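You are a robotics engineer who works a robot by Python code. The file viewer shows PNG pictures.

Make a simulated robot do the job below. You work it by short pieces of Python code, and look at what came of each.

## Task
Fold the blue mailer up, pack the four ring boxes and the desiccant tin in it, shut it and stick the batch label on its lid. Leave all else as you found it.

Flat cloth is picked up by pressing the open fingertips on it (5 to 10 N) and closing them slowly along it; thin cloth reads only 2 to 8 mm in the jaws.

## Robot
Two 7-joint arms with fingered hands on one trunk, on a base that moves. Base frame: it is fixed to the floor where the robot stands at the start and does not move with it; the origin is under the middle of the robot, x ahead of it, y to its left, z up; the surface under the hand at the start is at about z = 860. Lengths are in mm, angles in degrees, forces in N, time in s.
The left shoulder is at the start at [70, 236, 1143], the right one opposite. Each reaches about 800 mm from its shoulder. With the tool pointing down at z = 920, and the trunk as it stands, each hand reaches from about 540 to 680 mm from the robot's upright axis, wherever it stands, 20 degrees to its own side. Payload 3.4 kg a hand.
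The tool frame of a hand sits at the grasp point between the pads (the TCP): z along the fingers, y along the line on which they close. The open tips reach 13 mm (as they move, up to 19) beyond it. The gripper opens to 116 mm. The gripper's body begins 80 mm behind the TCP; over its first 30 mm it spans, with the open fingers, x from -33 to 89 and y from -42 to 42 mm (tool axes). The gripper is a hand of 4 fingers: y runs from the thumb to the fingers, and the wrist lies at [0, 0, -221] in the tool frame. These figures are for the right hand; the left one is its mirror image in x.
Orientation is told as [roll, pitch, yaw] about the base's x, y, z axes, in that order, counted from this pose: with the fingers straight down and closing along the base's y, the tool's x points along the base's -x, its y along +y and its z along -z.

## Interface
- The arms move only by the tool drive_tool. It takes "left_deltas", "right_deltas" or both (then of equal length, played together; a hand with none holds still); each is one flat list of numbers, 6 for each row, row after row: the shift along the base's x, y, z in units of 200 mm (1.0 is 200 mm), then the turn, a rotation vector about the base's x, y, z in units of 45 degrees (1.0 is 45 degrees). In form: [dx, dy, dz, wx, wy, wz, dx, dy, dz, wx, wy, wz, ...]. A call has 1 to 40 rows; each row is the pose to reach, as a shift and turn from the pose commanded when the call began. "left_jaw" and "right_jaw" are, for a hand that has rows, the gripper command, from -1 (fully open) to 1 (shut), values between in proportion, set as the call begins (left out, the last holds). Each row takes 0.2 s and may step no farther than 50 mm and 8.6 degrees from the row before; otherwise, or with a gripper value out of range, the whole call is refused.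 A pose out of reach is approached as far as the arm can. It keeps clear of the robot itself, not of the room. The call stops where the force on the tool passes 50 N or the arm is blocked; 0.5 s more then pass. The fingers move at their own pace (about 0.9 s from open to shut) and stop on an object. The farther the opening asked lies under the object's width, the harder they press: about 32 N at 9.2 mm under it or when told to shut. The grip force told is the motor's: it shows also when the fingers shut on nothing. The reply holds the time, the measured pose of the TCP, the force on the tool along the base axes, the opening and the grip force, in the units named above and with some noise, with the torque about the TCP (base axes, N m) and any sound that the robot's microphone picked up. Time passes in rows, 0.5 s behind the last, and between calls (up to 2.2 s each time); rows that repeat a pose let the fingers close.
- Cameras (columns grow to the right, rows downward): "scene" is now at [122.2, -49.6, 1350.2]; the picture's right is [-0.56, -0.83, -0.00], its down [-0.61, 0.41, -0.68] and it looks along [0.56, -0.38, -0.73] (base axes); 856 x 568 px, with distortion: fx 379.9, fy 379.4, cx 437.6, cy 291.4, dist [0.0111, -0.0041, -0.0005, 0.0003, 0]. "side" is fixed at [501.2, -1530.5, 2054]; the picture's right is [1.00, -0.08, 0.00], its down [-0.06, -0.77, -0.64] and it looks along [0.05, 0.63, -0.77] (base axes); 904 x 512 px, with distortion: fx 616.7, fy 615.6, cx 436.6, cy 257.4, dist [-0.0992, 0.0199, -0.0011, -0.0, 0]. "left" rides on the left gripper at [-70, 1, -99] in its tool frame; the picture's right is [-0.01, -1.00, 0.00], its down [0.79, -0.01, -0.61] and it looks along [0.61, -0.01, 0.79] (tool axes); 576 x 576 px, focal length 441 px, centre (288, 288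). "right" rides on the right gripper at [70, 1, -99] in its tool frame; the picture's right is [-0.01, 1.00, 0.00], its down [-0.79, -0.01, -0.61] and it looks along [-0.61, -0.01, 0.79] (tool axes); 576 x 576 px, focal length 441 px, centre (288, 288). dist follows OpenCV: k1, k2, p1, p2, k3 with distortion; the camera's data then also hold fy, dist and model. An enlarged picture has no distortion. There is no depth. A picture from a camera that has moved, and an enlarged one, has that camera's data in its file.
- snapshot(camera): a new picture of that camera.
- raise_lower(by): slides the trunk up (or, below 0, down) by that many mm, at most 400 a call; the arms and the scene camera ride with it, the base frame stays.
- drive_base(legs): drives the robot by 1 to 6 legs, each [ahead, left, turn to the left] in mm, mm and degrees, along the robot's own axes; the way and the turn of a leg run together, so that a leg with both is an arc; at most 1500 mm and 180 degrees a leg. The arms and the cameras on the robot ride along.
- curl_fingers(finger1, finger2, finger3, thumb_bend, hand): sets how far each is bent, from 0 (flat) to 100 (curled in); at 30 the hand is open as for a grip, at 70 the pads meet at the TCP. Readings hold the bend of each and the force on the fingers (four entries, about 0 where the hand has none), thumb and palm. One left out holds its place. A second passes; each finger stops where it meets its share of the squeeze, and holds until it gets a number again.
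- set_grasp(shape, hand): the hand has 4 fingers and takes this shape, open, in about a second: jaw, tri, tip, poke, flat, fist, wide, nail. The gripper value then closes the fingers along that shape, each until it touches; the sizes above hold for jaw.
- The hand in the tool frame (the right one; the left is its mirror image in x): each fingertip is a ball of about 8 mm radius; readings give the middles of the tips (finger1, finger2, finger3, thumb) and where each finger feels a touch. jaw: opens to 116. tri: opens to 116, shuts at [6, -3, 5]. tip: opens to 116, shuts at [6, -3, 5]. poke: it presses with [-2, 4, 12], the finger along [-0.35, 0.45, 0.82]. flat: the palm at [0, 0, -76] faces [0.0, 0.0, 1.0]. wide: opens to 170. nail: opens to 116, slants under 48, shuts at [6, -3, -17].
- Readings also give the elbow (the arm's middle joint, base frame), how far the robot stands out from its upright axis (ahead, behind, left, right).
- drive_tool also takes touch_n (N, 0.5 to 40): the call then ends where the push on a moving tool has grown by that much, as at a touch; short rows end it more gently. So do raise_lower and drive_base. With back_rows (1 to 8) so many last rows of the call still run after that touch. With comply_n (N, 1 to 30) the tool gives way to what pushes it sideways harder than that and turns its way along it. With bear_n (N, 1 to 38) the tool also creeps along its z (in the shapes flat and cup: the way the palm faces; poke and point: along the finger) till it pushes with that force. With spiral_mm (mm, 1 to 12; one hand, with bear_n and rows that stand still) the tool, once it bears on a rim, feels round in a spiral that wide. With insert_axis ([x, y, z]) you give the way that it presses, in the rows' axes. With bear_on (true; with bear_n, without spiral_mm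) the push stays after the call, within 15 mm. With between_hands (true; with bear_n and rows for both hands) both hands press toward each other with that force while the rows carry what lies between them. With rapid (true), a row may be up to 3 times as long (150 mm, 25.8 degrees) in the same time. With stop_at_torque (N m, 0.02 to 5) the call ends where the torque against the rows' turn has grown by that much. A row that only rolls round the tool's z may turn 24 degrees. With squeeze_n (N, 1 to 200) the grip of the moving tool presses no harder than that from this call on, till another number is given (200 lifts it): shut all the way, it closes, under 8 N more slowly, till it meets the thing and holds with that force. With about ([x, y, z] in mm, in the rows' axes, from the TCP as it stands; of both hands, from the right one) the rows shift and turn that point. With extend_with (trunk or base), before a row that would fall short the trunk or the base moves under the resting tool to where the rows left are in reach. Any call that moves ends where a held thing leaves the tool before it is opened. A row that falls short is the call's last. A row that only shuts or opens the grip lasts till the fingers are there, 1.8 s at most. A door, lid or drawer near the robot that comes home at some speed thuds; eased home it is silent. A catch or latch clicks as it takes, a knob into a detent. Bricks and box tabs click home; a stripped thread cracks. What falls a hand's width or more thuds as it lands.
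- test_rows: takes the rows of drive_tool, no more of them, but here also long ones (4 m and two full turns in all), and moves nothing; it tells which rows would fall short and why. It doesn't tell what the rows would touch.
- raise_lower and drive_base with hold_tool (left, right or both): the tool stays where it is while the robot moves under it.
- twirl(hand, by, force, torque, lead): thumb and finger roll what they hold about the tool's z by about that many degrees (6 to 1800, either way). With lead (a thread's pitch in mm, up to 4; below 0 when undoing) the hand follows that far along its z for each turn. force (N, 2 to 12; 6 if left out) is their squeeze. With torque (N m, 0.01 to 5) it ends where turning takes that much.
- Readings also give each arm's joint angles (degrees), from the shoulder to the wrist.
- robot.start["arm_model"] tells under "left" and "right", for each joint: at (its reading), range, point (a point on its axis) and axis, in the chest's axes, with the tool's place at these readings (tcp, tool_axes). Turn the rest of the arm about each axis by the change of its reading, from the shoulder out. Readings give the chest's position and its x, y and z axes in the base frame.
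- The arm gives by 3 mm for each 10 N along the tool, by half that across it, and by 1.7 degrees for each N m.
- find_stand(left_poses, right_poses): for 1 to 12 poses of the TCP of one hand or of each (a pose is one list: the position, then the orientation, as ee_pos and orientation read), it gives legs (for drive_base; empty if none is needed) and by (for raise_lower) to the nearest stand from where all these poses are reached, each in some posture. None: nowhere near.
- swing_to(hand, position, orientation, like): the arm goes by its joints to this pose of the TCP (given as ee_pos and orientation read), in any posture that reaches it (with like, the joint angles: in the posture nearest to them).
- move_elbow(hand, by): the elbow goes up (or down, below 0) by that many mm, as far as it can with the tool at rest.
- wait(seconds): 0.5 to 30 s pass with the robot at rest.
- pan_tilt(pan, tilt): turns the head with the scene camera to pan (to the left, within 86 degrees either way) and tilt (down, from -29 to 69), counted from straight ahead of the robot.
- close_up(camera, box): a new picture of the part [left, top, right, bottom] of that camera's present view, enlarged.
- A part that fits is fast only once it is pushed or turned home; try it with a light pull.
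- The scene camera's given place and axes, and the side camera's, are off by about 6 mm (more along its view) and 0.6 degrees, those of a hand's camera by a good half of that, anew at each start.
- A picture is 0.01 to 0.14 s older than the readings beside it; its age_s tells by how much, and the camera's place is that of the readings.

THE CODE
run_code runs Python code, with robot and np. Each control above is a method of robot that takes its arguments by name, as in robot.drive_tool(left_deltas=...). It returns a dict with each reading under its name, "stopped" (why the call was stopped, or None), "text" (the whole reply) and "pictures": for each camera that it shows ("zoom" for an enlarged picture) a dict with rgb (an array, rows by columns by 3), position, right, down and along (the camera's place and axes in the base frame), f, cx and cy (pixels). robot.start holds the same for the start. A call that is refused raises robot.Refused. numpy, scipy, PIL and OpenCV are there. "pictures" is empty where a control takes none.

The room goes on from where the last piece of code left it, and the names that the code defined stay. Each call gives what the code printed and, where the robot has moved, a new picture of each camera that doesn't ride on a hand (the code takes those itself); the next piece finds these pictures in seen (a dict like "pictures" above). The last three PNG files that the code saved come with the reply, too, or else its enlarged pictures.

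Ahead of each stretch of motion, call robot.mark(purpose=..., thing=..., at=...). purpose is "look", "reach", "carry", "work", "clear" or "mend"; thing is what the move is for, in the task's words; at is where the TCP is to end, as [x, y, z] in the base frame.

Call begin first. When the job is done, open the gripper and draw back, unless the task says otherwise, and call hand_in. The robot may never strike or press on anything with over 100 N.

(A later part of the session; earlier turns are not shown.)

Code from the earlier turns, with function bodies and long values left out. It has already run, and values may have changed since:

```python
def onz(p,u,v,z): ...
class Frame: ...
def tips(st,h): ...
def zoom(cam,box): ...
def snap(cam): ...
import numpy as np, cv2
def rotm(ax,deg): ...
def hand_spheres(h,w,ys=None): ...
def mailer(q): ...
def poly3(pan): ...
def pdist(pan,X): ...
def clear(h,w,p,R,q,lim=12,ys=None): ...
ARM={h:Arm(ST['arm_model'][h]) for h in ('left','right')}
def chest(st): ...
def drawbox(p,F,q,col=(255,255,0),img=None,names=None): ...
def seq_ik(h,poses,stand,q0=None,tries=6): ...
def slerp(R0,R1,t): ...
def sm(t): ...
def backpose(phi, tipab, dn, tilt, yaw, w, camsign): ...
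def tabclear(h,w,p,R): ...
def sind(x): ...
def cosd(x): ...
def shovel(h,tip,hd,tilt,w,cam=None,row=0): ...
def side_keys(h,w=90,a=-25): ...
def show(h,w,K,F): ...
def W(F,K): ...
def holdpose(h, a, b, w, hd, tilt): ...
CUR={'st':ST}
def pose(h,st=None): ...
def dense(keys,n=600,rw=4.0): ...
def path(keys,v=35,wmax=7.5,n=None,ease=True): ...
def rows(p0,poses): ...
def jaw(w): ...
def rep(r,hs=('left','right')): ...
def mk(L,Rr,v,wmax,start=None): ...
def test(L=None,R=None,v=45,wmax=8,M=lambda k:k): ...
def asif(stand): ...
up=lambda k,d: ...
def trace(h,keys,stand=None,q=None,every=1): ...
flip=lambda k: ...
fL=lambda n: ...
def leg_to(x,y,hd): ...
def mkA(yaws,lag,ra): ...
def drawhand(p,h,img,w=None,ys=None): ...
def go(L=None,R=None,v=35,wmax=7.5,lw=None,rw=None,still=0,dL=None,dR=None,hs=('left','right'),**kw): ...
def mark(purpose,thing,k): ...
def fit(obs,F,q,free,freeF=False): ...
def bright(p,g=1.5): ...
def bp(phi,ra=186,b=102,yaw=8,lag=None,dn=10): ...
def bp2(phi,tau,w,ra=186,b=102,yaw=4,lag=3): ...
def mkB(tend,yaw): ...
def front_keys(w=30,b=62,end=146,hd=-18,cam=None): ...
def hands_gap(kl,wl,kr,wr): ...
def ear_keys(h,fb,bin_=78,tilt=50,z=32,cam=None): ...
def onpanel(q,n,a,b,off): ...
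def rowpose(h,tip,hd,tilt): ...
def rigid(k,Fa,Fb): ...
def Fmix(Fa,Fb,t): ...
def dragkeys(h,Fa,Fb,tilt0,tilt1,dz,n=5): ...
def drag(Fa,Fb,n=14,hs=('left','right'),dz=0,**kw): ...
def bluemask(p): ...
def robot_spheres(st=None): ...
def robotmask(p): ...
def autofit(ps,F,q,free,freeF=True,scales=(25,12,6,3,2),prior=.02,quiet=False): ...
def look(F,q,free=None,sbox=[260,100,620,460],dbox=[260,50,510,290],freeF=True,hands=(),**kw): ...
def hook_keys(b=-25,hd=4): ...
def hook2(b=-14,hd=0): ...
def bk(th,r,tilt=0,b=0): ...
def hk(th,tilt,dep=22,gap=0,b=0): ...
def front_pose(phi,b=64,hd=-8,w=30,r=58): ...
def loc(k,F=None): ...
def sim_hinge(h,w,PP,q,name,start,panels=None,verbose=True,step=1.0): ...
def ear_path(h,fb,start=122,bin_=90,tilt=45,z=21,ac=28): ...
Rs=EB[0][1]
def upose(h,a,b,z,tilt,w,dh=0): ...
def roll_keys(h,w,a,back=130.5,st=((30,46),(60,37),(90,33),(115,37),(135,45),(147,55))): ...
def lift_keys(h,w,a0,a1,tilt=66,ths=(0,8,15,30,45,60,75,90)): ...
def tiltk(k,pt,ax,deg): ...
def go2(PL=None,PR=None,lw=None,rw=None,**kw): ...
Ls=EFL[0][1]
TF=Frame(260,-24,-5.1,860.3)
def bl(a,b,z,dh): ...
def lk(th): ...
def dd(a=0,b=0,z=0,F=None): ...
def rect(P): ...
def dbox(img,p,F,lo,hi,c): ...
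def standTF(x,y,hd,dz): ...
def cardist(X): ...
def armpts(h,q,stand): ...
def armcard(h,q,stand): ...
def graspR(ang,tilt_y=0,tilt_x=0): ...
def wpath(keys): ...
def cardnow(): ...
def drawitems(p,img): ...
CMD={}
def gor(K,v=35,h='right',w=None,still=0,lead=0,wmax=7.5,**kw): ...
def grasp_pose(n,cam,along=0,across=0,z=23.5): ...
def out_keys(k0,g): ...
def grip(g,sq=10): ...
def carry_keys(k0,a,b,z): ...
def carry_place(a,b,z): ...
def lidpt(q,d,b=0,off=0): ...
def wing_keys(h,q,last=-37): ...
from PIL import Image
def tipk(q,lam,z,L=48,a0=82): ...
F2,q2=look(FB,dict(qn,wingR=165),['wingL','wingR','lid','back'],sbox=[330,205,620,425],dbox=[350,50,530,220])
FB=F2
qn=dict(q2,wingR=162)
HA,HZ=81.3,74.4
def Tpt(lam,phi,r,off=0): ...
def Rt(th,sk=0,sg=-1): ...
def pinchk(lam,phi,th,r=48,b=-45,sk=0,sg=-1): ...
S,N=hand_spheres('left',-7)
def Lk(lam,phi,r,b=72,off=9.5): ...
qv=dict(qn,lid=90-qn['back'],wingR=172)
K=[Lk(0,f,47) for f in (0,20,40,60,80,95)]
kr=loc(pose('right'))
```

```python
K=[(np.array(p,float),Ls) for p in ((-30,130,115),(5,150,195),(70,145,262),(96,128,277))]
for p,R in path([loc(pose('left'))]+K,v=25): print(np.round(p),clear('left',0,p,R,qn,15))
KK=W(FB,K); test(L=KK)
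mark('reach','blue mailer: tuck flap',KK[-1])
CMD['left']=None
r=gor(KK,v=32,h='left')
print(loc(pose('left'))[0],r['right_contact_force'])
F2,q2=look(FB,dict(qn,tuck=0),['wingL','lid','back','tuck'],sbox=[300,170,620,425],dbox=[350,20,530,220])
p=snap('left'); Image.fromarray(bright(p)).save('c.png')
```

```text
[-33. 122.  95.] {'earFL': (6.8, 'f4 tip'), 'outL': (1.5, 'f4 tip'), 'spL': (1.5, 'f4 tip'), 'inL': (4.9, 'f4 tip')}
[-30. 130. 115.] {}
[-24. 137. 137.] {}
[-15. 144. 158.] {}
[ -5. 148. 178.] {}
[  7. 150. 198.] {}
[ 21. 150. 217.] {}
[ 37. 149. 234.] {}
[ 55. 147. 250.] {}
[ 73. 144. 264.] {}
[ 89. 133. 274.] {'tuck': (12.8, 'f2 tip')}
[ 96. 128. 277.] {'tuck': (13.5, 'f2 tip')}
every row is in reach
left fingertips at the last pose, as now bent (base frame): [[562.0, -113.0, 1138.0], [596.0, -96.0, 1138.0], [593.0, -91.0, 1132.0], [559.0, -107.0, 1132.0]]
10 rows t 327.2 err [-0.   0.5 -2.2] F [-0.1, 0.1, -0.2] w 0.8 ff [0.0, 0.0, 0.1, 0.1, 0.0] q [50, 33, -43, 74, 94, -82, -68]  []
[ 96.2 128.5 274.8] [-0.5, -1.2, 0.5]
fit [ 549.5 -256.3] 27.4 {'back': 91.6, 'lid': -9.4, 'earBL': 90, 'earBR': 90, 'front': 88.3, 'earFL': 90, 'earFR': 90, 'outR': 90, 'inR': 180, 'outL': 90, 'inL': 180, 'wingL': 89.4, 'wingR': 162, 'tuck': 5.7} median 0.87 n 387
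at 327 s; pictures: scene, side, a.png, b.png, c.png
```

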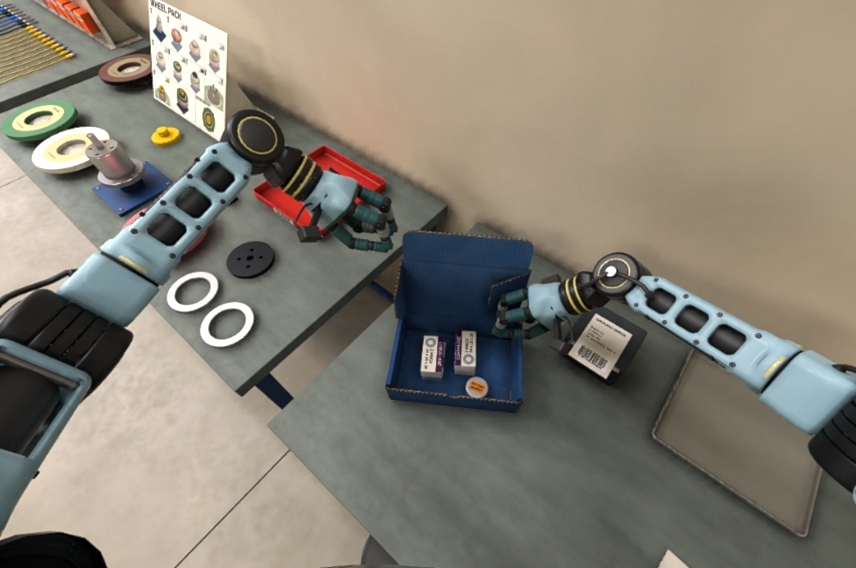

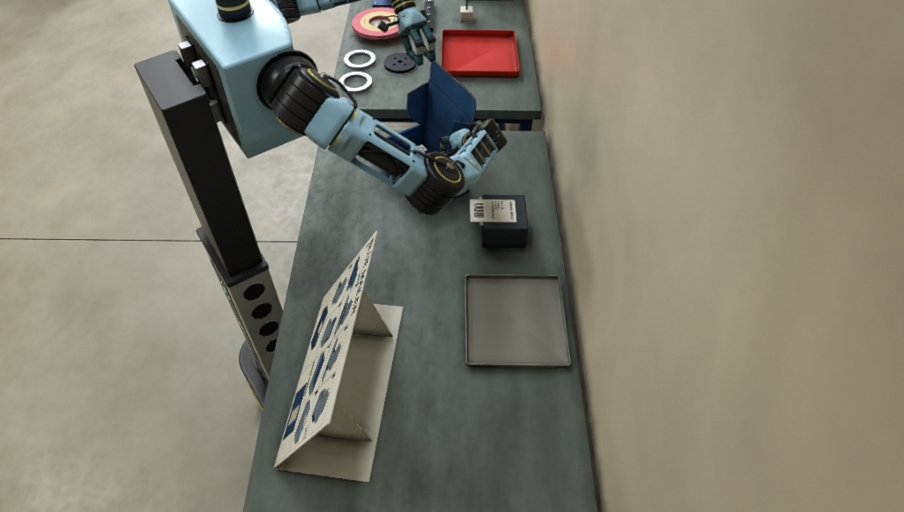

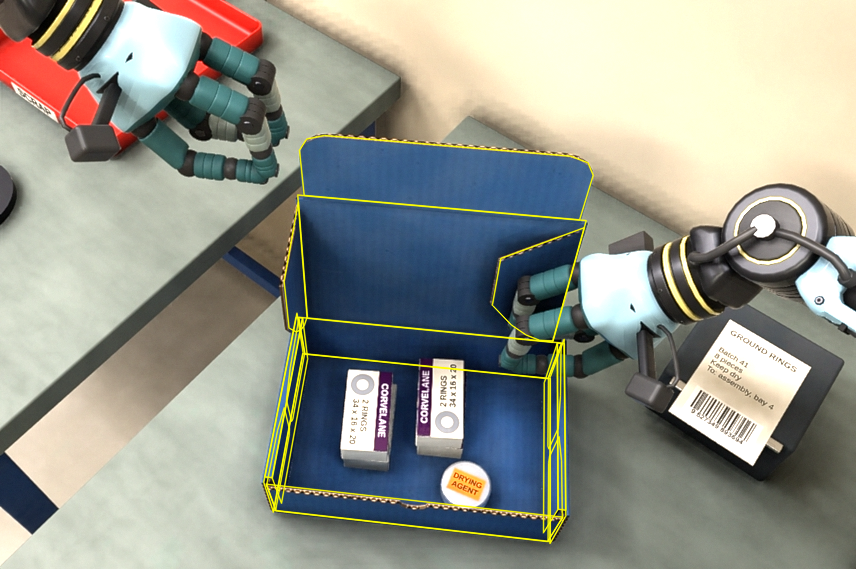

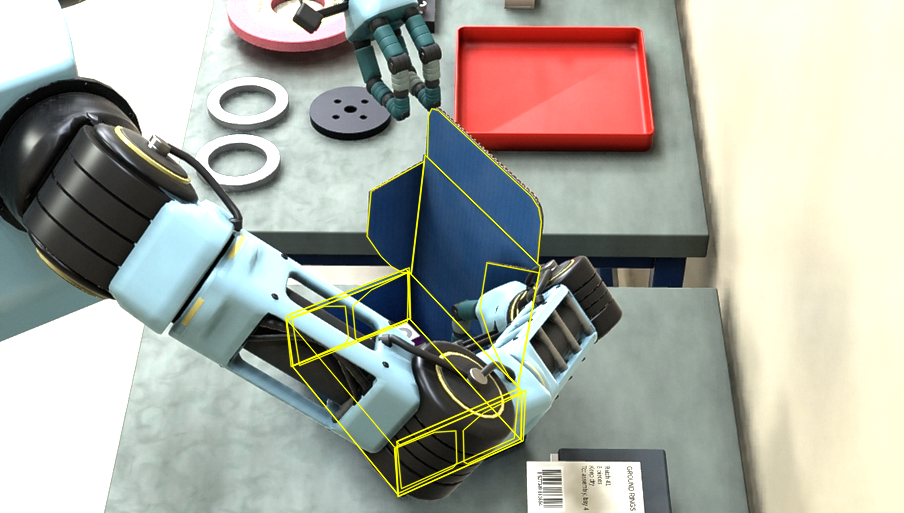

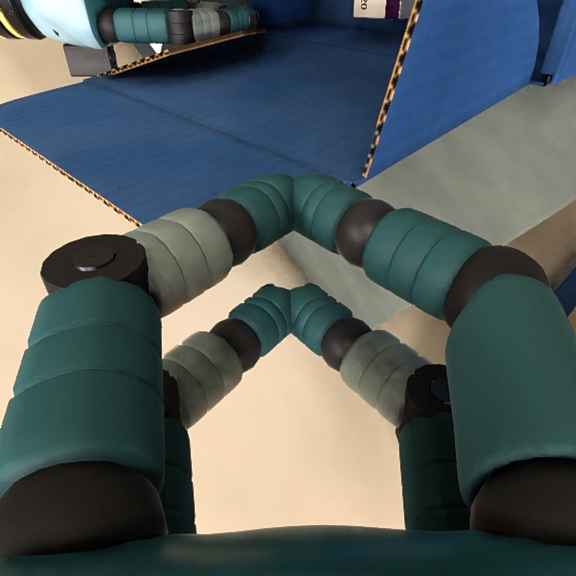

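```python
K=[(np.array([95,98,277.]),Ls),(np.array([88,76,277.]),Ls)]+[Lk(0,f,47) for f in (0,20,40,60,78,92)]
KK=W(FB,K)
mark('work','blue mailer: tuck flap',KK[-1])
r=gor(KK,v=15,h='left')
print(loc(pose('left'))[0],loc(pose('right'))[0],r['right_contact_force'],r['right_finger forces'])
F2,q2=look(FB,dict(qn,tuck=95,lid=2.6,wingR=172),['wingL','lid','tuck'],sbox=[330,205,580,425],dbox=[350,50,510,220])
p=snap('left'); Image.fromarray(bright(p)).save('c.png')
```

```text
12 rows t 330.0 err [2.2 1.1 0.9] F [3.2, 4.2, 3.2] w 0.8 ff [0.2, 0.0, 0.1, 0.1, 0.0] q [37, 39, -47, 98, 88, -70, -56]  []
[ 17.4  71.9 238.3] [ 46.5 -74.8 123.2] [-4.1, -2.9, -1.1] [0.0, 4.5, 0.0, 0.1, 0.0, 0.0]
fit [ 573.2 -253.5] 34.8 {'back': 87.4, 'lid': 11.9, 'earBL': 90, 'earBR': 90, 'front': 88.3, 'earFL': 90, 'earFR': 90, 'outR': 90, 'inR': 180, 'outL': 90, 'inL': 180, 'wingL': 104.2, 'wingR': 172, 'tuck': 135.0} median 2.45 n 323
at 330 s; pictures: scene, side, a.png, b.png, c.png
```

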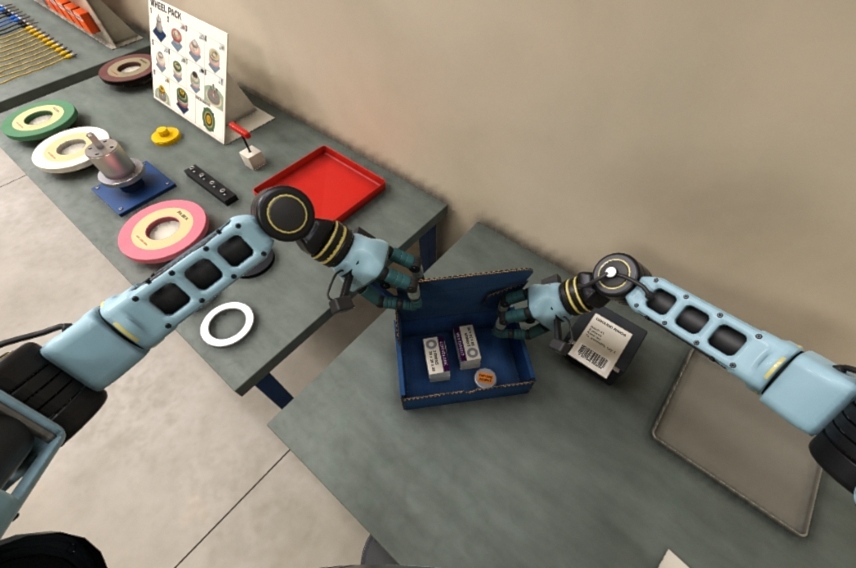

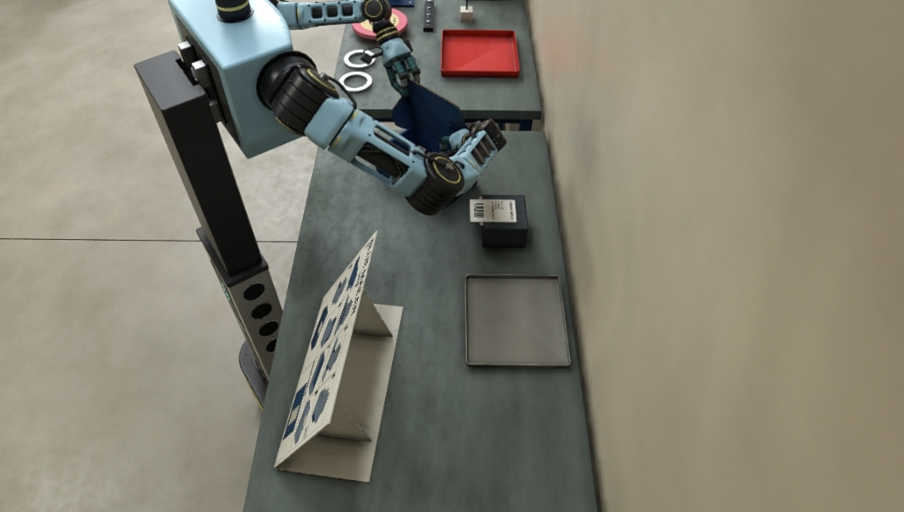

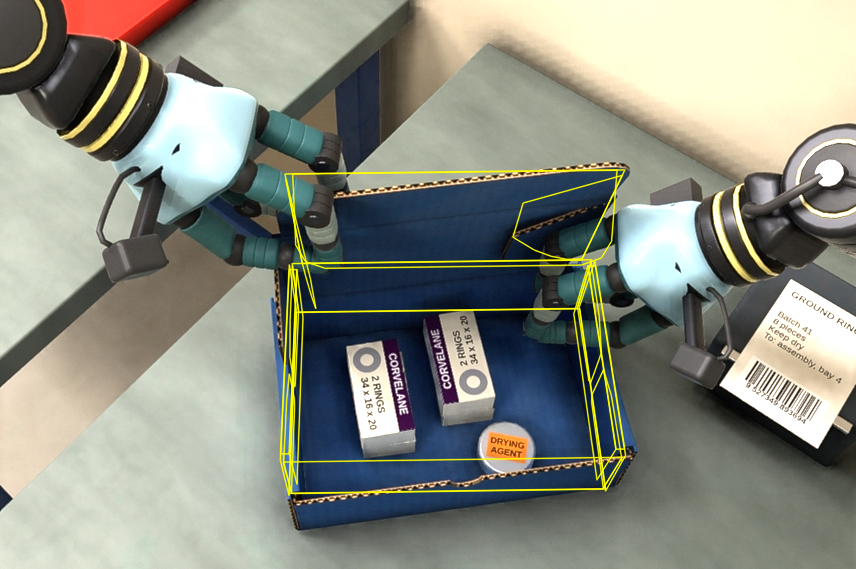

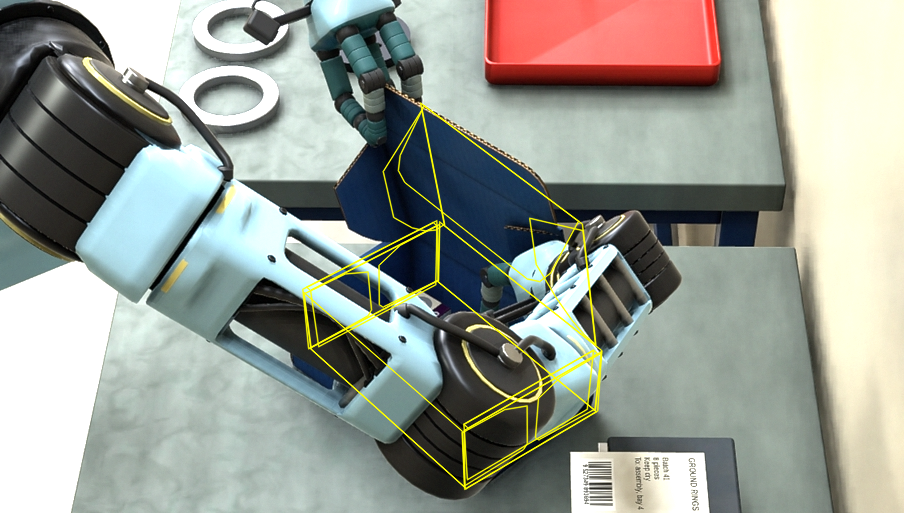

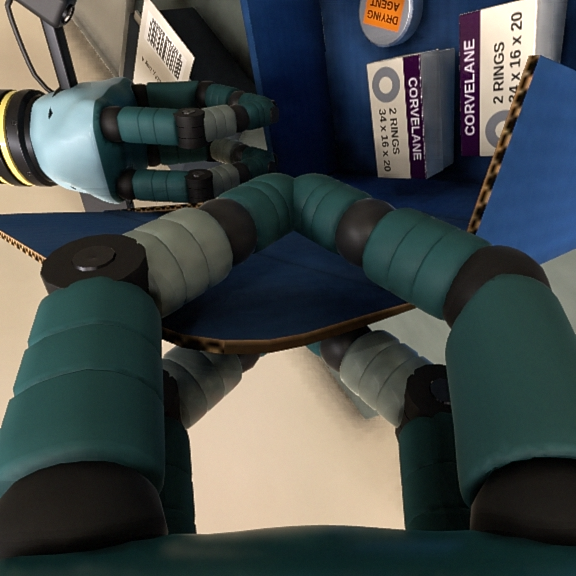

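```python
ps=zoom('scene',[330,205,580,425])
A=np.ravel(onz(ps,292,501,860.3+74)); B=np.ravel(onz(ps,634,453,860.3+74)); print(A,B,np.linalg.norm(A-B))
th=np.degrees(np.arctan2(*(A-B)[[1,0]]))-90; Rr=rotm((0,0,1),th); c=(A+B)/2+Rr@[80,0,0]; print(c,th)
FB_prev=FB
F0=Frame(c[0],c[1],th,860.3)
F2,q2=look(F0,dict(qn,tuck=15,lid=10,wingR=165),['wingL','lid','tuck'],sbox=[330,205,580,425],dbox=[350,50,510,220],scales=(12,6,3,2))
for h in ('left','right'):
    k=loc(pose(h),F2); print(h,k[0],[np.round(F2.l(t)) for t in tips(CUR['st'],h)])
print(TF.l(F2.o), TF.l(FB_prev.o))
```

```text
[ 421.2 -224.3  934.3] [ 581.6 -402.   934.3] 239.31733550897818
[ 560.8 -259.6  934.3] 42.078925572540754
fit [ 561.4 -259.2] 41.7 {'back': 87.4, 'lid': 5.9, 'earBL': 90, 'earBR': 90, 'front': 88.3, 'earFL': 90, 'earFR': 90, 'outR': 90, 'inR': 180, 'outL': 90, 'inL': 180, 'wingL': 85.7, 'wingR': 165, 'tuck': 55.0} median 1.08 n 335
left [ 27.2  74.7 238.3] [array([  8.,  74., 241.]), array([ 44.,  63., 241.]), array([ 45.,  69., 234.]), array([  9.,  80., 235.])]
right [ 19.8 -74.7 123.2] [array([  3., -64., 122.]), array([ 38., -80., 122.]), array([ 38., -85., 114.]), array([  1., -71., 117.])]
[ 321.2 -207.5    0. ] [ 309.6 -206.5    0. ]
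at 330 s; pictures: a.png, b.png
```

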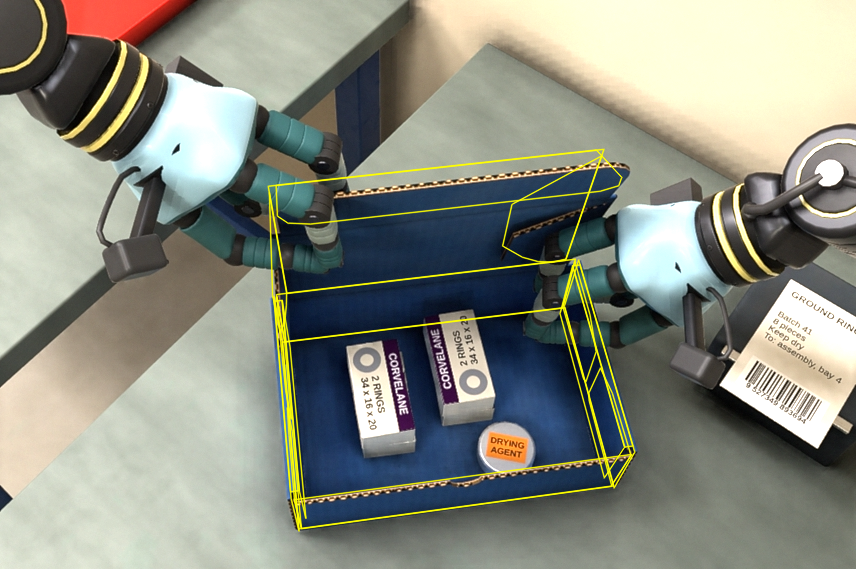

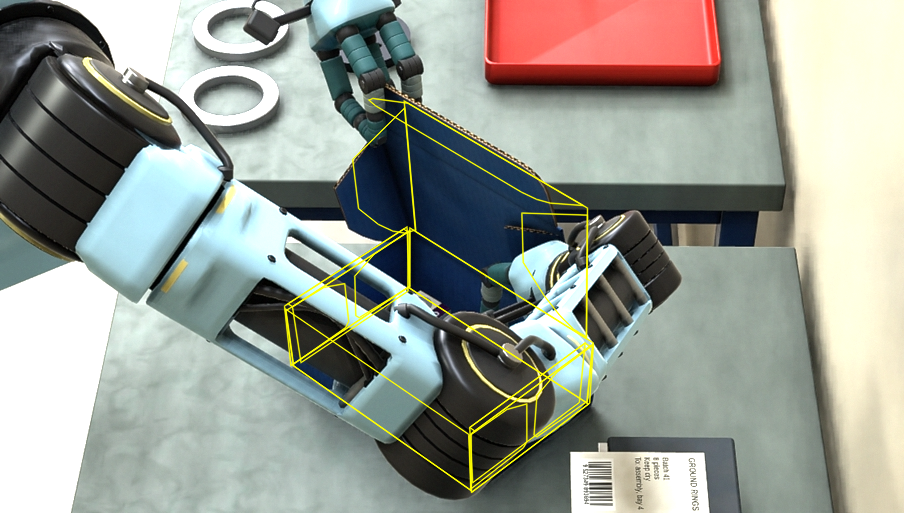

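```python
F3,q3=look(F2,dict(qn,tuck=0,lid=19,wingR=160),['wingL','lid','tuck','wingR'],sbox=[330,205,580,425],dbox=[350,50,510,220],scales=(8,5,3,2))
pl_=snap('left'); Image.fromarray(np.asarray(drawbox(pl_,F3,q3,img=bright(pl_)))).save('c.png')
for h in ('left','right'):
    k=loc(pose(h),F3); print(h,k[0],clear(h,-7,k[0],k[1],q3,12))
print(CUR['st']['right_touch'],CUR['st']['left_touch'])
```

```text
fit [ 561.3 -259.3] 42.0 {'back': 87.4, 'lid': 18.7, 'earBL': 90, 'earBR': 90, 'front': 88.3, 'earFL': 90, 'earFR': 90, 'outR': 90, 'inR': 180, 'outL': 90, 'inL': 180, 'wingL': 88.2, 'wingR': 160.0, 'tuck': 2.0} median 0.72 n 232
left [ 27.6  74.5 238.3] {'lid': (3.7, 'f3 tip'), 'tuck': (-1.7, 'f1 prox')}
right [ 19.6 -74.8 123.2] {'lid': (3.5, 'palm'), 'tuck': (8.7, 'palm'), 'wingR': (-8.1, 'f2 prox')}
Traceback (most recent call last):
  File "code174", line 5, in <module>
    print(CUR['st']['right_touch'],CUR['st']['left_touch'])
                                   ~~~~~~~~~^^^^^^^^^^^^^^
KeyError: 'left_touch'
at 330 s; pictures: a.png, b.png, c.png
```

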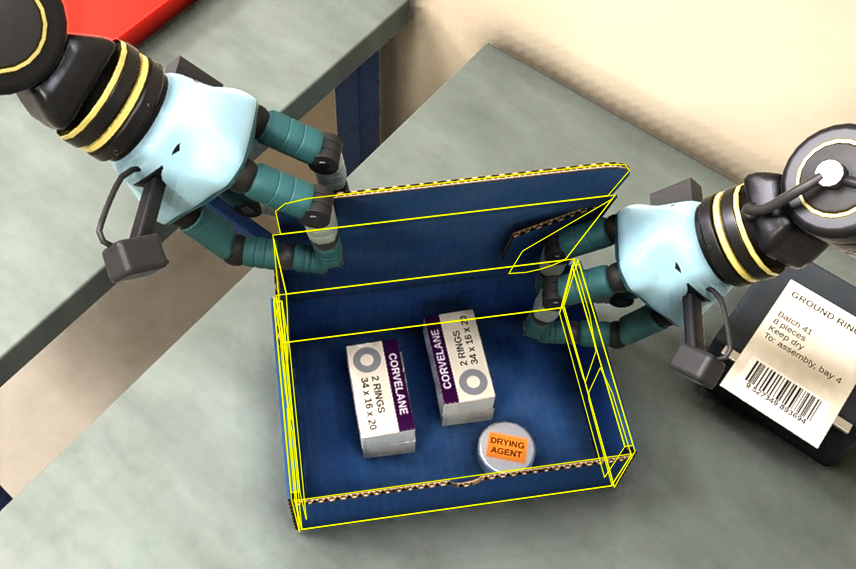

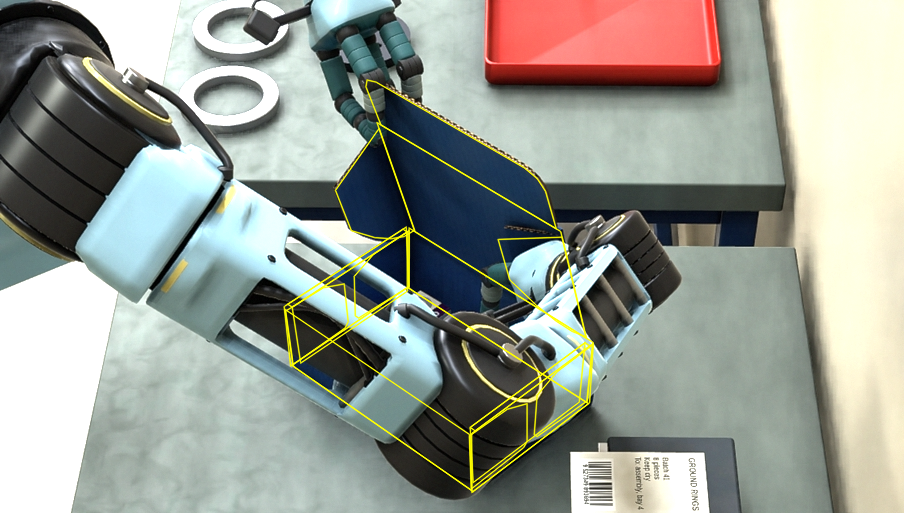

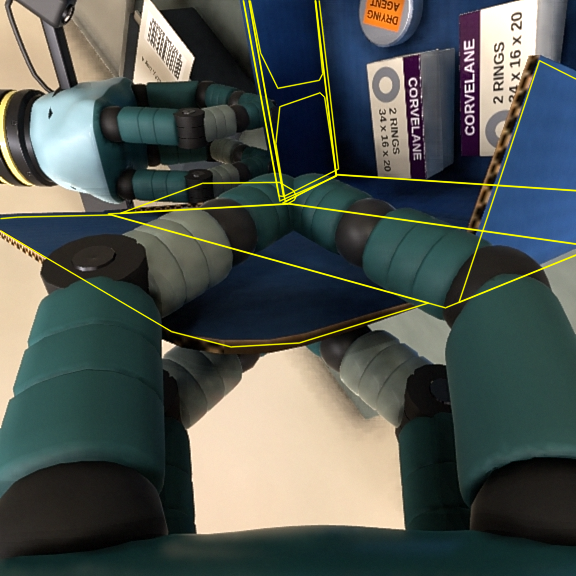

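```python
FB=F3; qn=dict(q3,wingR=172); CMD['left']=None; CMD['right']=None
kr=loc(pose('right')); kl=loc(pose('left'))
def supp(k,w=-7):
    for lam in np.arange(-5,40,.5):
        q=dict(qn,lid=90-qn['back']+lam,wingR=177,tuck=0); c=clear('right',w,k[0],k[1],q,0)
        c={n:v for n,v in c.items() if n in('lid','wingR')}
        if c: return lam,c
print('now',supp(kr))
for a in (28,34,40,46):
    k=(np.array([a,-75,88.]),kr[1]); print(a,supp(k),{n:v for n,v in clear('right',-7,k[0],k[1],dict(qn,lid=8,wingR=177,tuck=100),12).items()})
for b in (72,40,20,0):
    for f in (0,30,60,100):
        k=Lk(10,f,47,b); print(b,f,np.round(k[0]),clear('left',-7,k[0],k[1],dict(qn,lid=12.6,tuck=f),10),hands_gap(k,0,(np.array([40,-75,88.]),kr[1]),0))
```

```text
now (np.float64(17.5), {'wingR': (-0.3, 'f2 prox')})
28 (np.float64(19.5), {'wingR': (-0.0, 'f2 prox')}) {'earBR': (4.2, 'f3 dist'), 'outR': (-0.8, 'f3 prox'), 'spR': (-1.2, 'f4 prox'), 'inR': (-1.2, 'f4 prox')}
34 (np.float64(14.5), {'wingR': (-0.1, 'f2 prox')}) {'lid': (11.4, 'f2 prox'), 'earBR': (4.1, 'f3 dist'), 'wingR': (9.7, 'f2 prox'), 'outR': (-0.8, 'f3 prox'), 'spR': (-1.2, 'f4 prox'), 'inR': (-1.2, 'f4 prox')}
40 (np.float64(9.0), {'wingR': (-0.1, 'f2 prox')}) {'lid': (5.5, 'f2 prox'), 'earBR': (4.0, 'f3 dist'), 'wingR': (3.7, 'f2 prox'), 'outR': (-0.8, 'f3 prox'), 'spR': (-1.2, 'f4 prox'), 'inR': (-1.2, 'f4 prox')}
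46 (np.float64(3.5), {'wingR': (-0.3, 'f2 prox')}) {'back': (8.6, 'f3 tip'), 'lid': (-0.5, 'f2 prox'), 'earBR': (3.9, 'f3 dist'), 'wingR': (-2.2, 'f2 prox'), 'outR': (-0.8, 'f3 prox'), 'spR': (-1.2, 'f4 prox'), 'inR': (-1.2, 'f4 prox')}
72 0 [ 37.  72. 275.] {'tuck': (-0.8, 'f3 dist')} (175, 'f4 tip', 'f1 prox')
72 30 [ 13.  72. 269.] {'tuck': (-2.1, 'f3 tip')} (171, 'f2 tip', 'f1 prox')
72 60 [ -5.  72. 252.] {'tuck': (-3.1, 'f3 tip')} (159, 'f2 tip', 'f1 prox')
72 100 [-11.  72. 220.] {'tuck': (-3.0, 'f3 tip')} (139, 'f2 tip', 'f1 prox')
40 0 [ 37.  40. 275.] {'tuck': (-1.8, 'f3 prox')} (153, 'f4 tip', 'f1 prox')
40 30 [ 13.  40. 269.] {'tuck': (-2.1, 'f3 tip')} (148, 'f3 tip', 'f1 prox')
40 60 [ -5.  40. 252.] {'tuck': (-3.1, 'f3 tip')} (136, 'f3 tip', 'f1 prox')
40 100 [-11.  40. 220.] {'tuck': (-3.0, 'f3 tip')} (114, 'f2 tip', 'f1 prox')
20 0 [ 37.  20. 275.] {'tuck': (-1.8, 'f3 prox')} (140, 'f1 tip', 'palm')
20 30 [ 13.  20. 269.] {'tuck': (-2.1, 'f3 tip')} (136, 'f3 tip', 'f1 prox')
20 60 [ -5.  20. 252.] {'tuck': (-3.1, 'f3 tip')} (122, 'f3 tip', 'f1 prox')
20 100 [-11.  20. 220.] {'tuck': (-3.0, 'f3 tip')} (100, 'f2 tip', 'f1 prox')
0 0 [ 37.   0. 275.] {'tuck': (-1.8, 'f3 prox')} (126, 'f1 tip', 'palm')
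0 30 [ 13.   0. 269.] {'tuck': (-2.1, 'f3 tip')} (122, 'f1 tip', 'palm')
0 60 [ -5.   0. 252.] {'tuck': (-3.1, 'f3 tip')} (110, 'f2 tip', 'palm')
0 100 [-11.   0. 220.] {'tuck': (-3.0, 'f3 tip')} (86, 'f3 tip', 'f1 prox')
at 330 s; pictures: none, as the robot has not moved
```

```python
KL=[(np.array([32,73,255.]),slerp(kl[1],Ls,.4)),(np.array([39,62,275.]),slerp(kl[1],Ls,.85)),(np.array([44,25,278.]),Ls)]
PL=path([pose('left')]+W(FB,KL),v=13)
KR=[(np.array([24,-75,110.]),kr[1]),(np.array([38,-75,94.]),kr[1]),(np.array([39,-75,86.]),kr[1])]
PR=[pose('right')]*2+path([pose('right')]+W(FB,KR),v=9)
test(L=W(FB,KL)); test(R=W(FB,KR))
mark('mend','blue mailer: pin the right wall, new hold on the tuck flap',PL[-1])
r=go2(PL,PR)
print(loc(pose('left'))[0],loc(pose('right'))[0])
F2,q2=look(FB,dict(qn,tuck=0,lid=9,wingR=172),['wingL','lid','tuck'],sbox=[330,205,580,425],dbox=[350,50,510,220],scales=(8,5,3,2))
p=snap('left'); Image.fromarray(bright(p)).save('c.png')
```

```text
every row is in reach
left fingertips at the last pose, as now bent (base frame): [[565.0, -229.0, 1139.0], [594.0, -205.0, 1139.0], [591.0, -200.0, 1132.0], [561.0, -224.0, 1133.0]]
every row is in reach
right fingertips at the last pose, as now bent (base frame): [[621.0, -292.0, 947.0], [657.0, -280.0, 945.0], [659.0, -284.0, 937.0], [625.0, -298.0, 941.0]]
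rows 9
t 332.2 stopped: None
  left [572.9, -212.1, 1135.6] [44.8, 0.1, -138.3] F [0.3, 2.0, -0.2] T [-0.01, 0.0, -0.09] w 0.8 g 32.9 ff [0.0, 0.0, 1.7, 0.0, 0.0, 0.1] q [41, 34, -49, 103, 75, -65, -32]
  right [639.9, -289.6, 950.2] [45.3, -0.5, 28.2] F [-3.4, -4.5, 10.5] T [-0.05, -0.42, -0.08] w 0.9 g 32.1 ff [0.0, 4.2, 9.9, 0.1, 0.1, 0.0] q [42, 33, -66, 64, -75, 53, 96]
  > left_touch: [-, -, [10.7, -15.9, -9.5], -]
  > right_touch: [-, [-27.0, 33.9, -32.4], [-19.5, -38.5, -18.2], -]
  > left joints allow a turn about the tool's z of: [140.0, -220.0]
  > right joints allow a turn about the tool's z of: [80.0, -260.0]
  > stops so far: 1, the hardest at 53 N
[ 40.2  27.3 275.3] [ 38.2 -75.1  89.9]
fit [ 561.6 -259.3] 42.2 {'back': 87.4, 'lid': 11.1, 'earBL': 90, 'earBR': 90, 'front': 88.3, 'earFL': 90, 'earFR': 90, 'outR': 90, 'inR': 180, 'outL': 90, 'inL': 180, 'wingL': 88.2, 'wingR': 172, 'tuck': 3.6} median 0.72 n 263
at 332 s; pictures: scene, side, a.png, b.png, c.png
```

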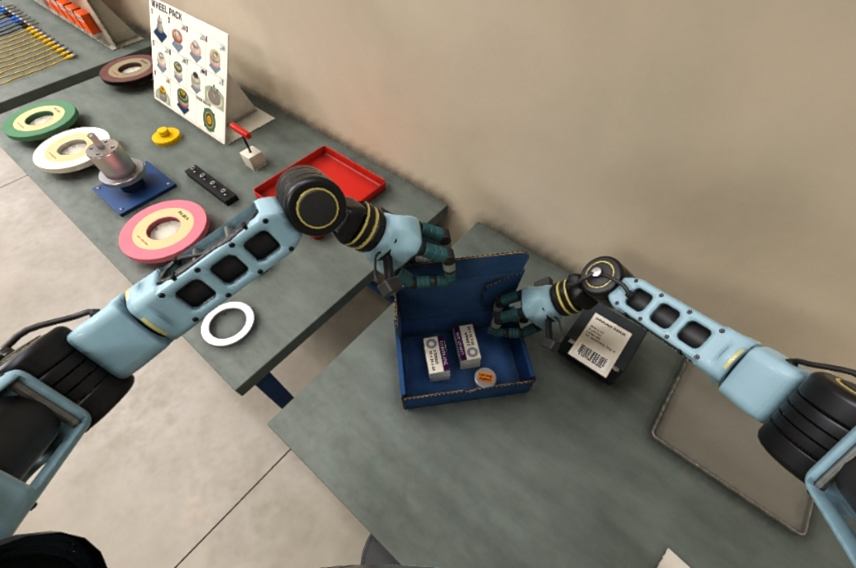

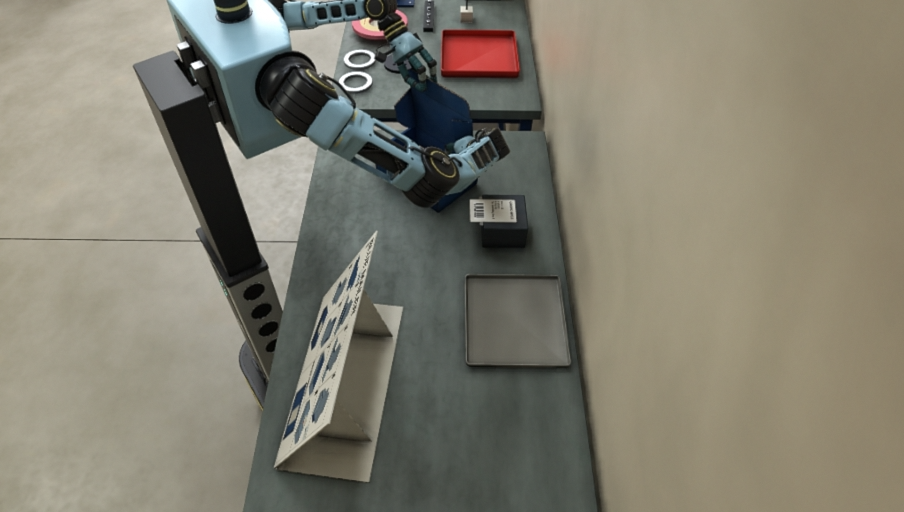

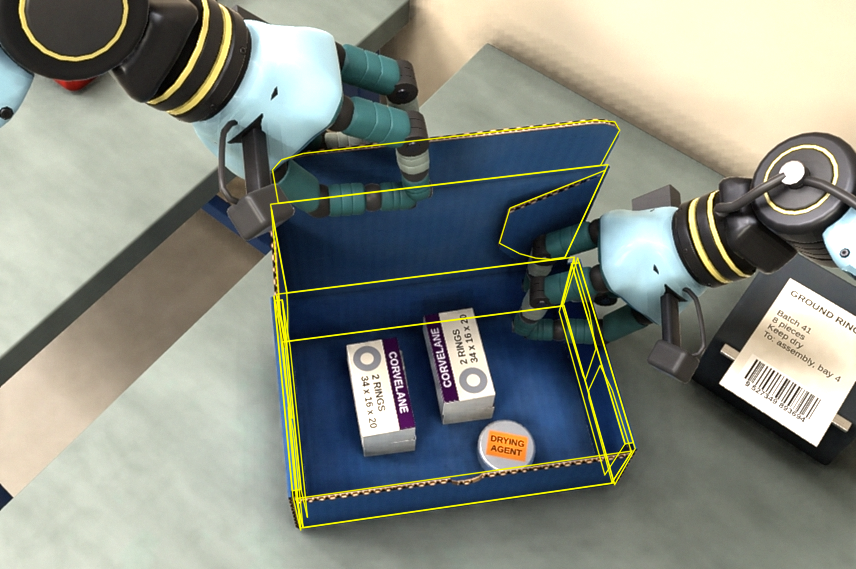

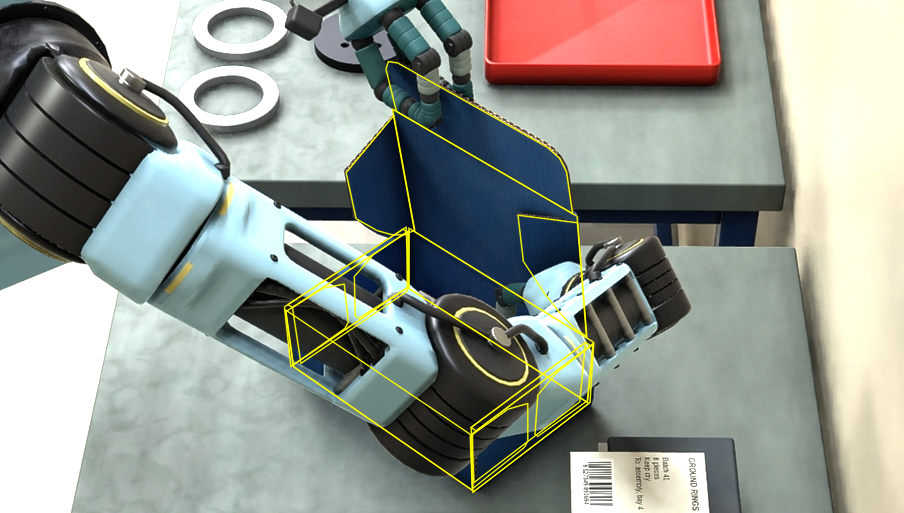

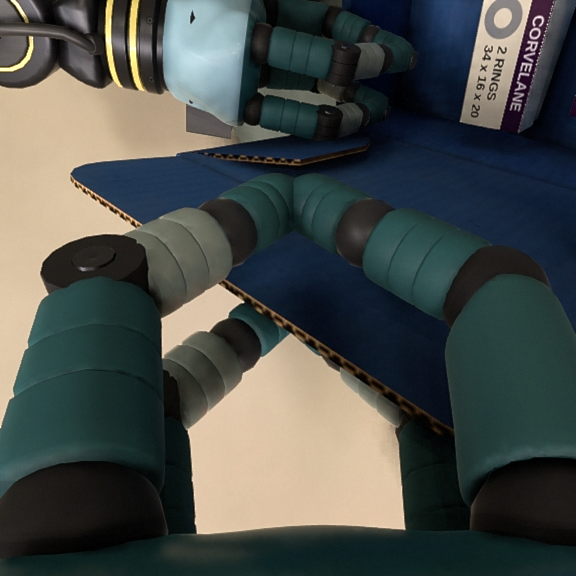

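```python
FB=F2; qn=dict(q2)
KK=W(FB,[Lk(10,f,48,25) for f in (10,25,45)])
PL=[pose('left')]+path([pose('left')]+KK,v=9)
pr=pose('right'); PR=[up(pr,-1.5)]
mark('work','blue mailer: tuck flap',KK[-1])
r=go2(PL,PR)
print(loc(pose('left'))[0],loc(pose('right'))[0])
F2,q2=look(FB,dict(qn,tuck=40,lid=13,wingR=176),['wingL','lid','tuck'],sbox=[330,205,580,425],dbox=[350,50,510,220],scales=(12,8,5,3,2))
p=snap('left'); Image.fromarray(bright(p)).save('c.png')
```

```text
rows 8
t 334.1 stopped: None
  left [549.3, -238.4, 1127.0] [45.5, 0.3, -137.8] F [4.1, 5.4, 2.5] T [0.08, -0.12, 0.02] w 0.8 g 32.3 ff [0.1, 0.0, 0.0, 0.0, 0.0, 0.0] q [37, 36, -50, 110, 71, -62, -26]
  right [639.4, -289.7, 949.1] [44.8, -1.5, 28.2] F [-8.0, -8.1, 11.2] T [0.08, -0.89, -0.06] w 0.8 g 32.5 ff [0.0, 15.2, 18.0, 0.0, 0.1, 0.1] q [42, 33, -67, 64, -75, 52, 96]
  > right_touch: [-, [-26.0, 35.2, -34.4], [-19.2, -37.3, -18.3], -]
  > left joints allow a turn about the tool's z of: [150.0, -220.0]
  > right joints allow a turn about the tool's z of: [80.0, -260.0]
  > stops so far: 1, the hardest at 53 N
[  4.9  23.8 266.7] [ 37.3 -74.7  88.8]
fit [ 562.2 -259.2] 42.4 {'back': 87.4, 'lid': 15.9, 'earBL': 90, 'earBR': 90, 'front': 88.3, 'earFL': 90, 'earFR': 90, 'outR': 90, 'inR': 180, 'outL': 90, 'inL': 180, 'wingL': 90.5, 'wingR': 176, 'tuck': 31.3} median 0.69 n 315
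at 334 s; pictures: scene, side, a.png, b.png, c.png
```

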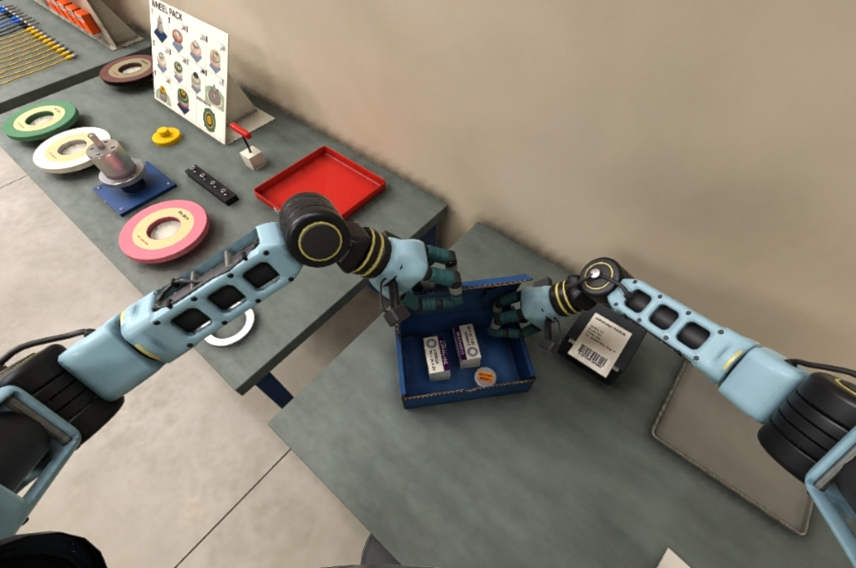

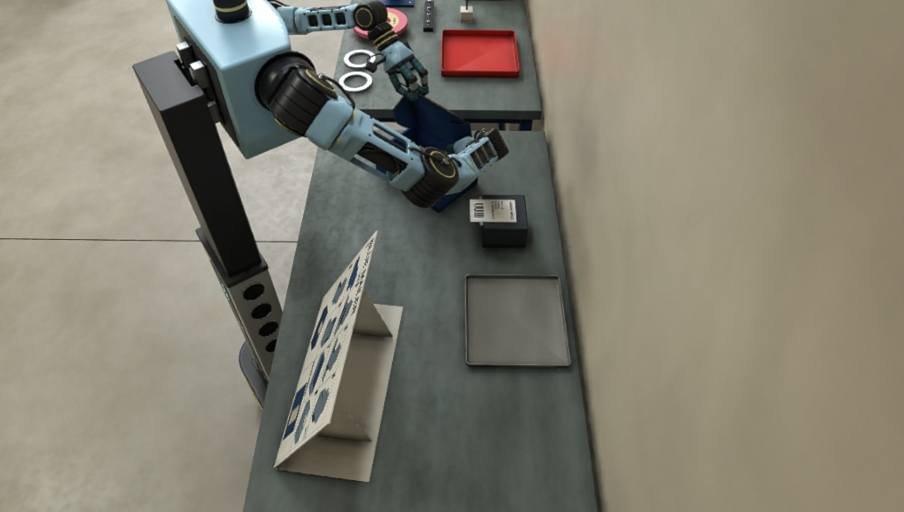

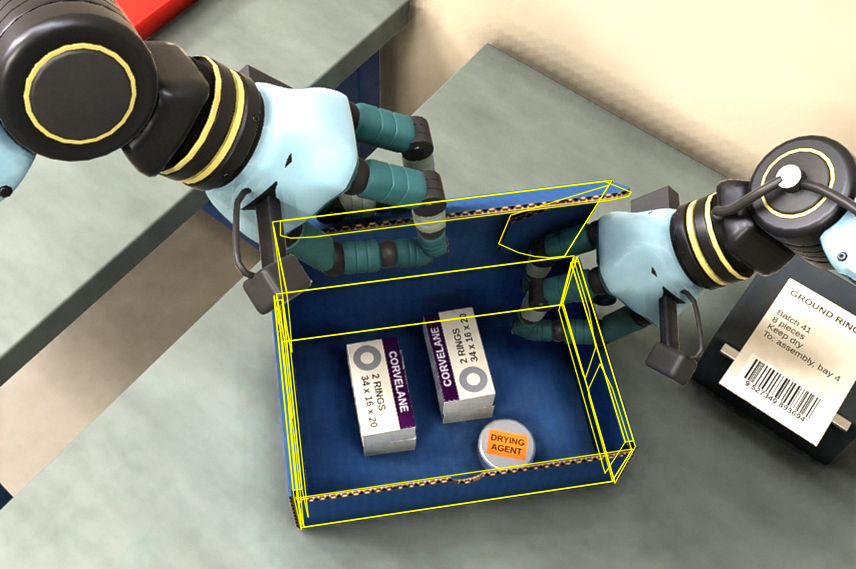

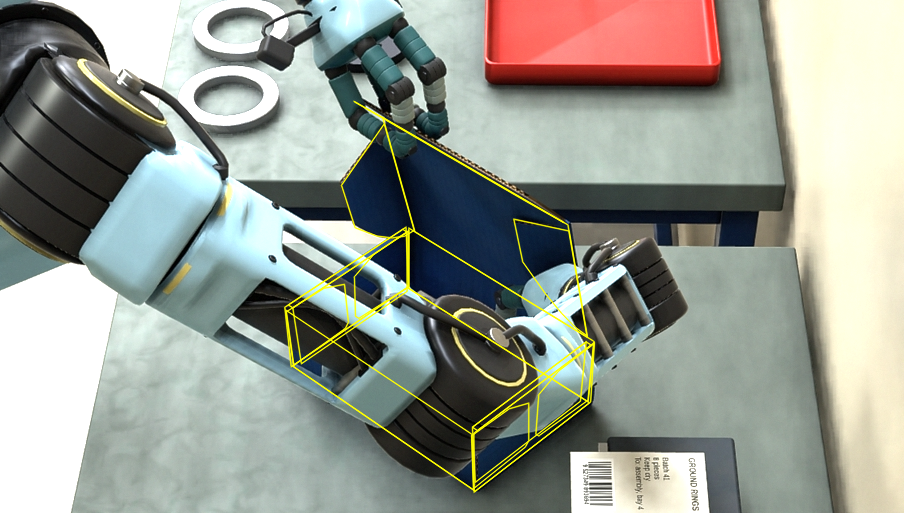

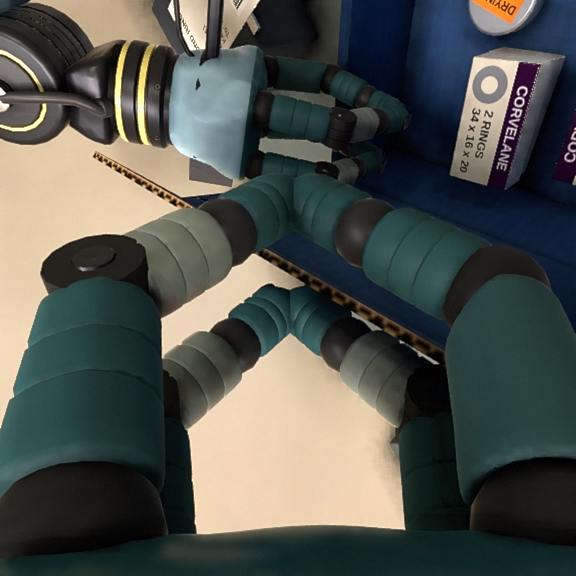

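```python
FB=F2; qn=dict(q2)
def Lk(lam,phi,r,b=24,off=10.2):
    c=Tpt(lam,phi,r,off); return np.array([c[0]-19,b,c[1]+6.7]),Ls
print(Lk(13.3,31.3,43)[0],loc(pose('left'))[0])
K=[Lk(13,f,r_) for f,r_ in ((45,44),(62,45),(78,47),(88,51),(93,54))]
for k,f in zip(K,(45,62,78,88,93)): print(np.round(k[0],1),clear('left',-7,k[0],k[1],dict(qn,tuck=f),10),hands_gap(k,0,loc(pose('right')),0))
KK=W(FB,K); CMD['left']=None
mark('work','blue mailer: tuck flap',KK[-1])
r=gor(KK,v=9,h='left')
print(loc(pose('left'))[0],loc(pose('right'))[0],FB.R.T@r['left_contact_force'],FB.R.T@r['right_contact_force'],r['right_finger forces'])
F2,q2=look(FB,dict(qn,tuck=93,lid=15.6,wingR=176),['wingL','lid','tuck'],sbox=[330,205,580,425],dbox=[350,50,510,220],scales=(12,8,5,3,2))
p=snap('left'); Image.fromarray(np.asarray(drawbox(p,F2,q2,img=bright(p)))).save('c.png')
```

```text
[  4.5  24.  266.4] [  4.6  24.1 266.7]
[ -3.7  24.  260.8] {'tuck': (1.3, 'f3 tip')} (130, 'f3 tip', 'f1 prox')
[-12.6  24.  250.3] {'tuck': (1.2, 'f3 tip')} (123, 'f3 tip', 'f1 prox')
[-19.   24.  238.2] {'tuck': (1.0, 'f3 tip')} (115, 'f3 tip', 'f1 prox')
[-23.8  24.  229.1] {'tuck': (0.9, 'f3 tip')} (109, 'f3 tip', 'f1 prox')
[-26.5  24.  223.7] {'tuck': (0.9, 'f3 tip')} (106, 'f2 tip', 'f1 prox')
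8 rows t 336.2 err [-0.5 -1.3 -0.6] F [0.4, 0.2, 3.7] w 0.8 ff [0.0, 0.1, 0.0, 0.1, 0.1] q [31, 38, -53, 113, 65, -57, -26]  []
[-27.8  23.4 223.1] [ 37.  -74.4  89.1] [ 0.4 -0.1  3.7] [-8.2  0.1 11.2] [0.0, 4.0, 11.4, 0.1, 0.0, 0.1]
fit [ 562.6 -259.5] 42.3 {'back': 87.4, 'lid': 13.7, 'earBL': 90, 'earBR': 90, 'front': 88.3, 'earFL': 90, 'earFR': 90, 'outR': 90, 'inR': 180, 'outL': 90, 'inL': 180, 'wingL': 90.5, 'wingR': 176, 'tuck': 133.0} median 0.76 n 270
at 336 s; pictures: scene, side, a.png, b.png, c.png
```

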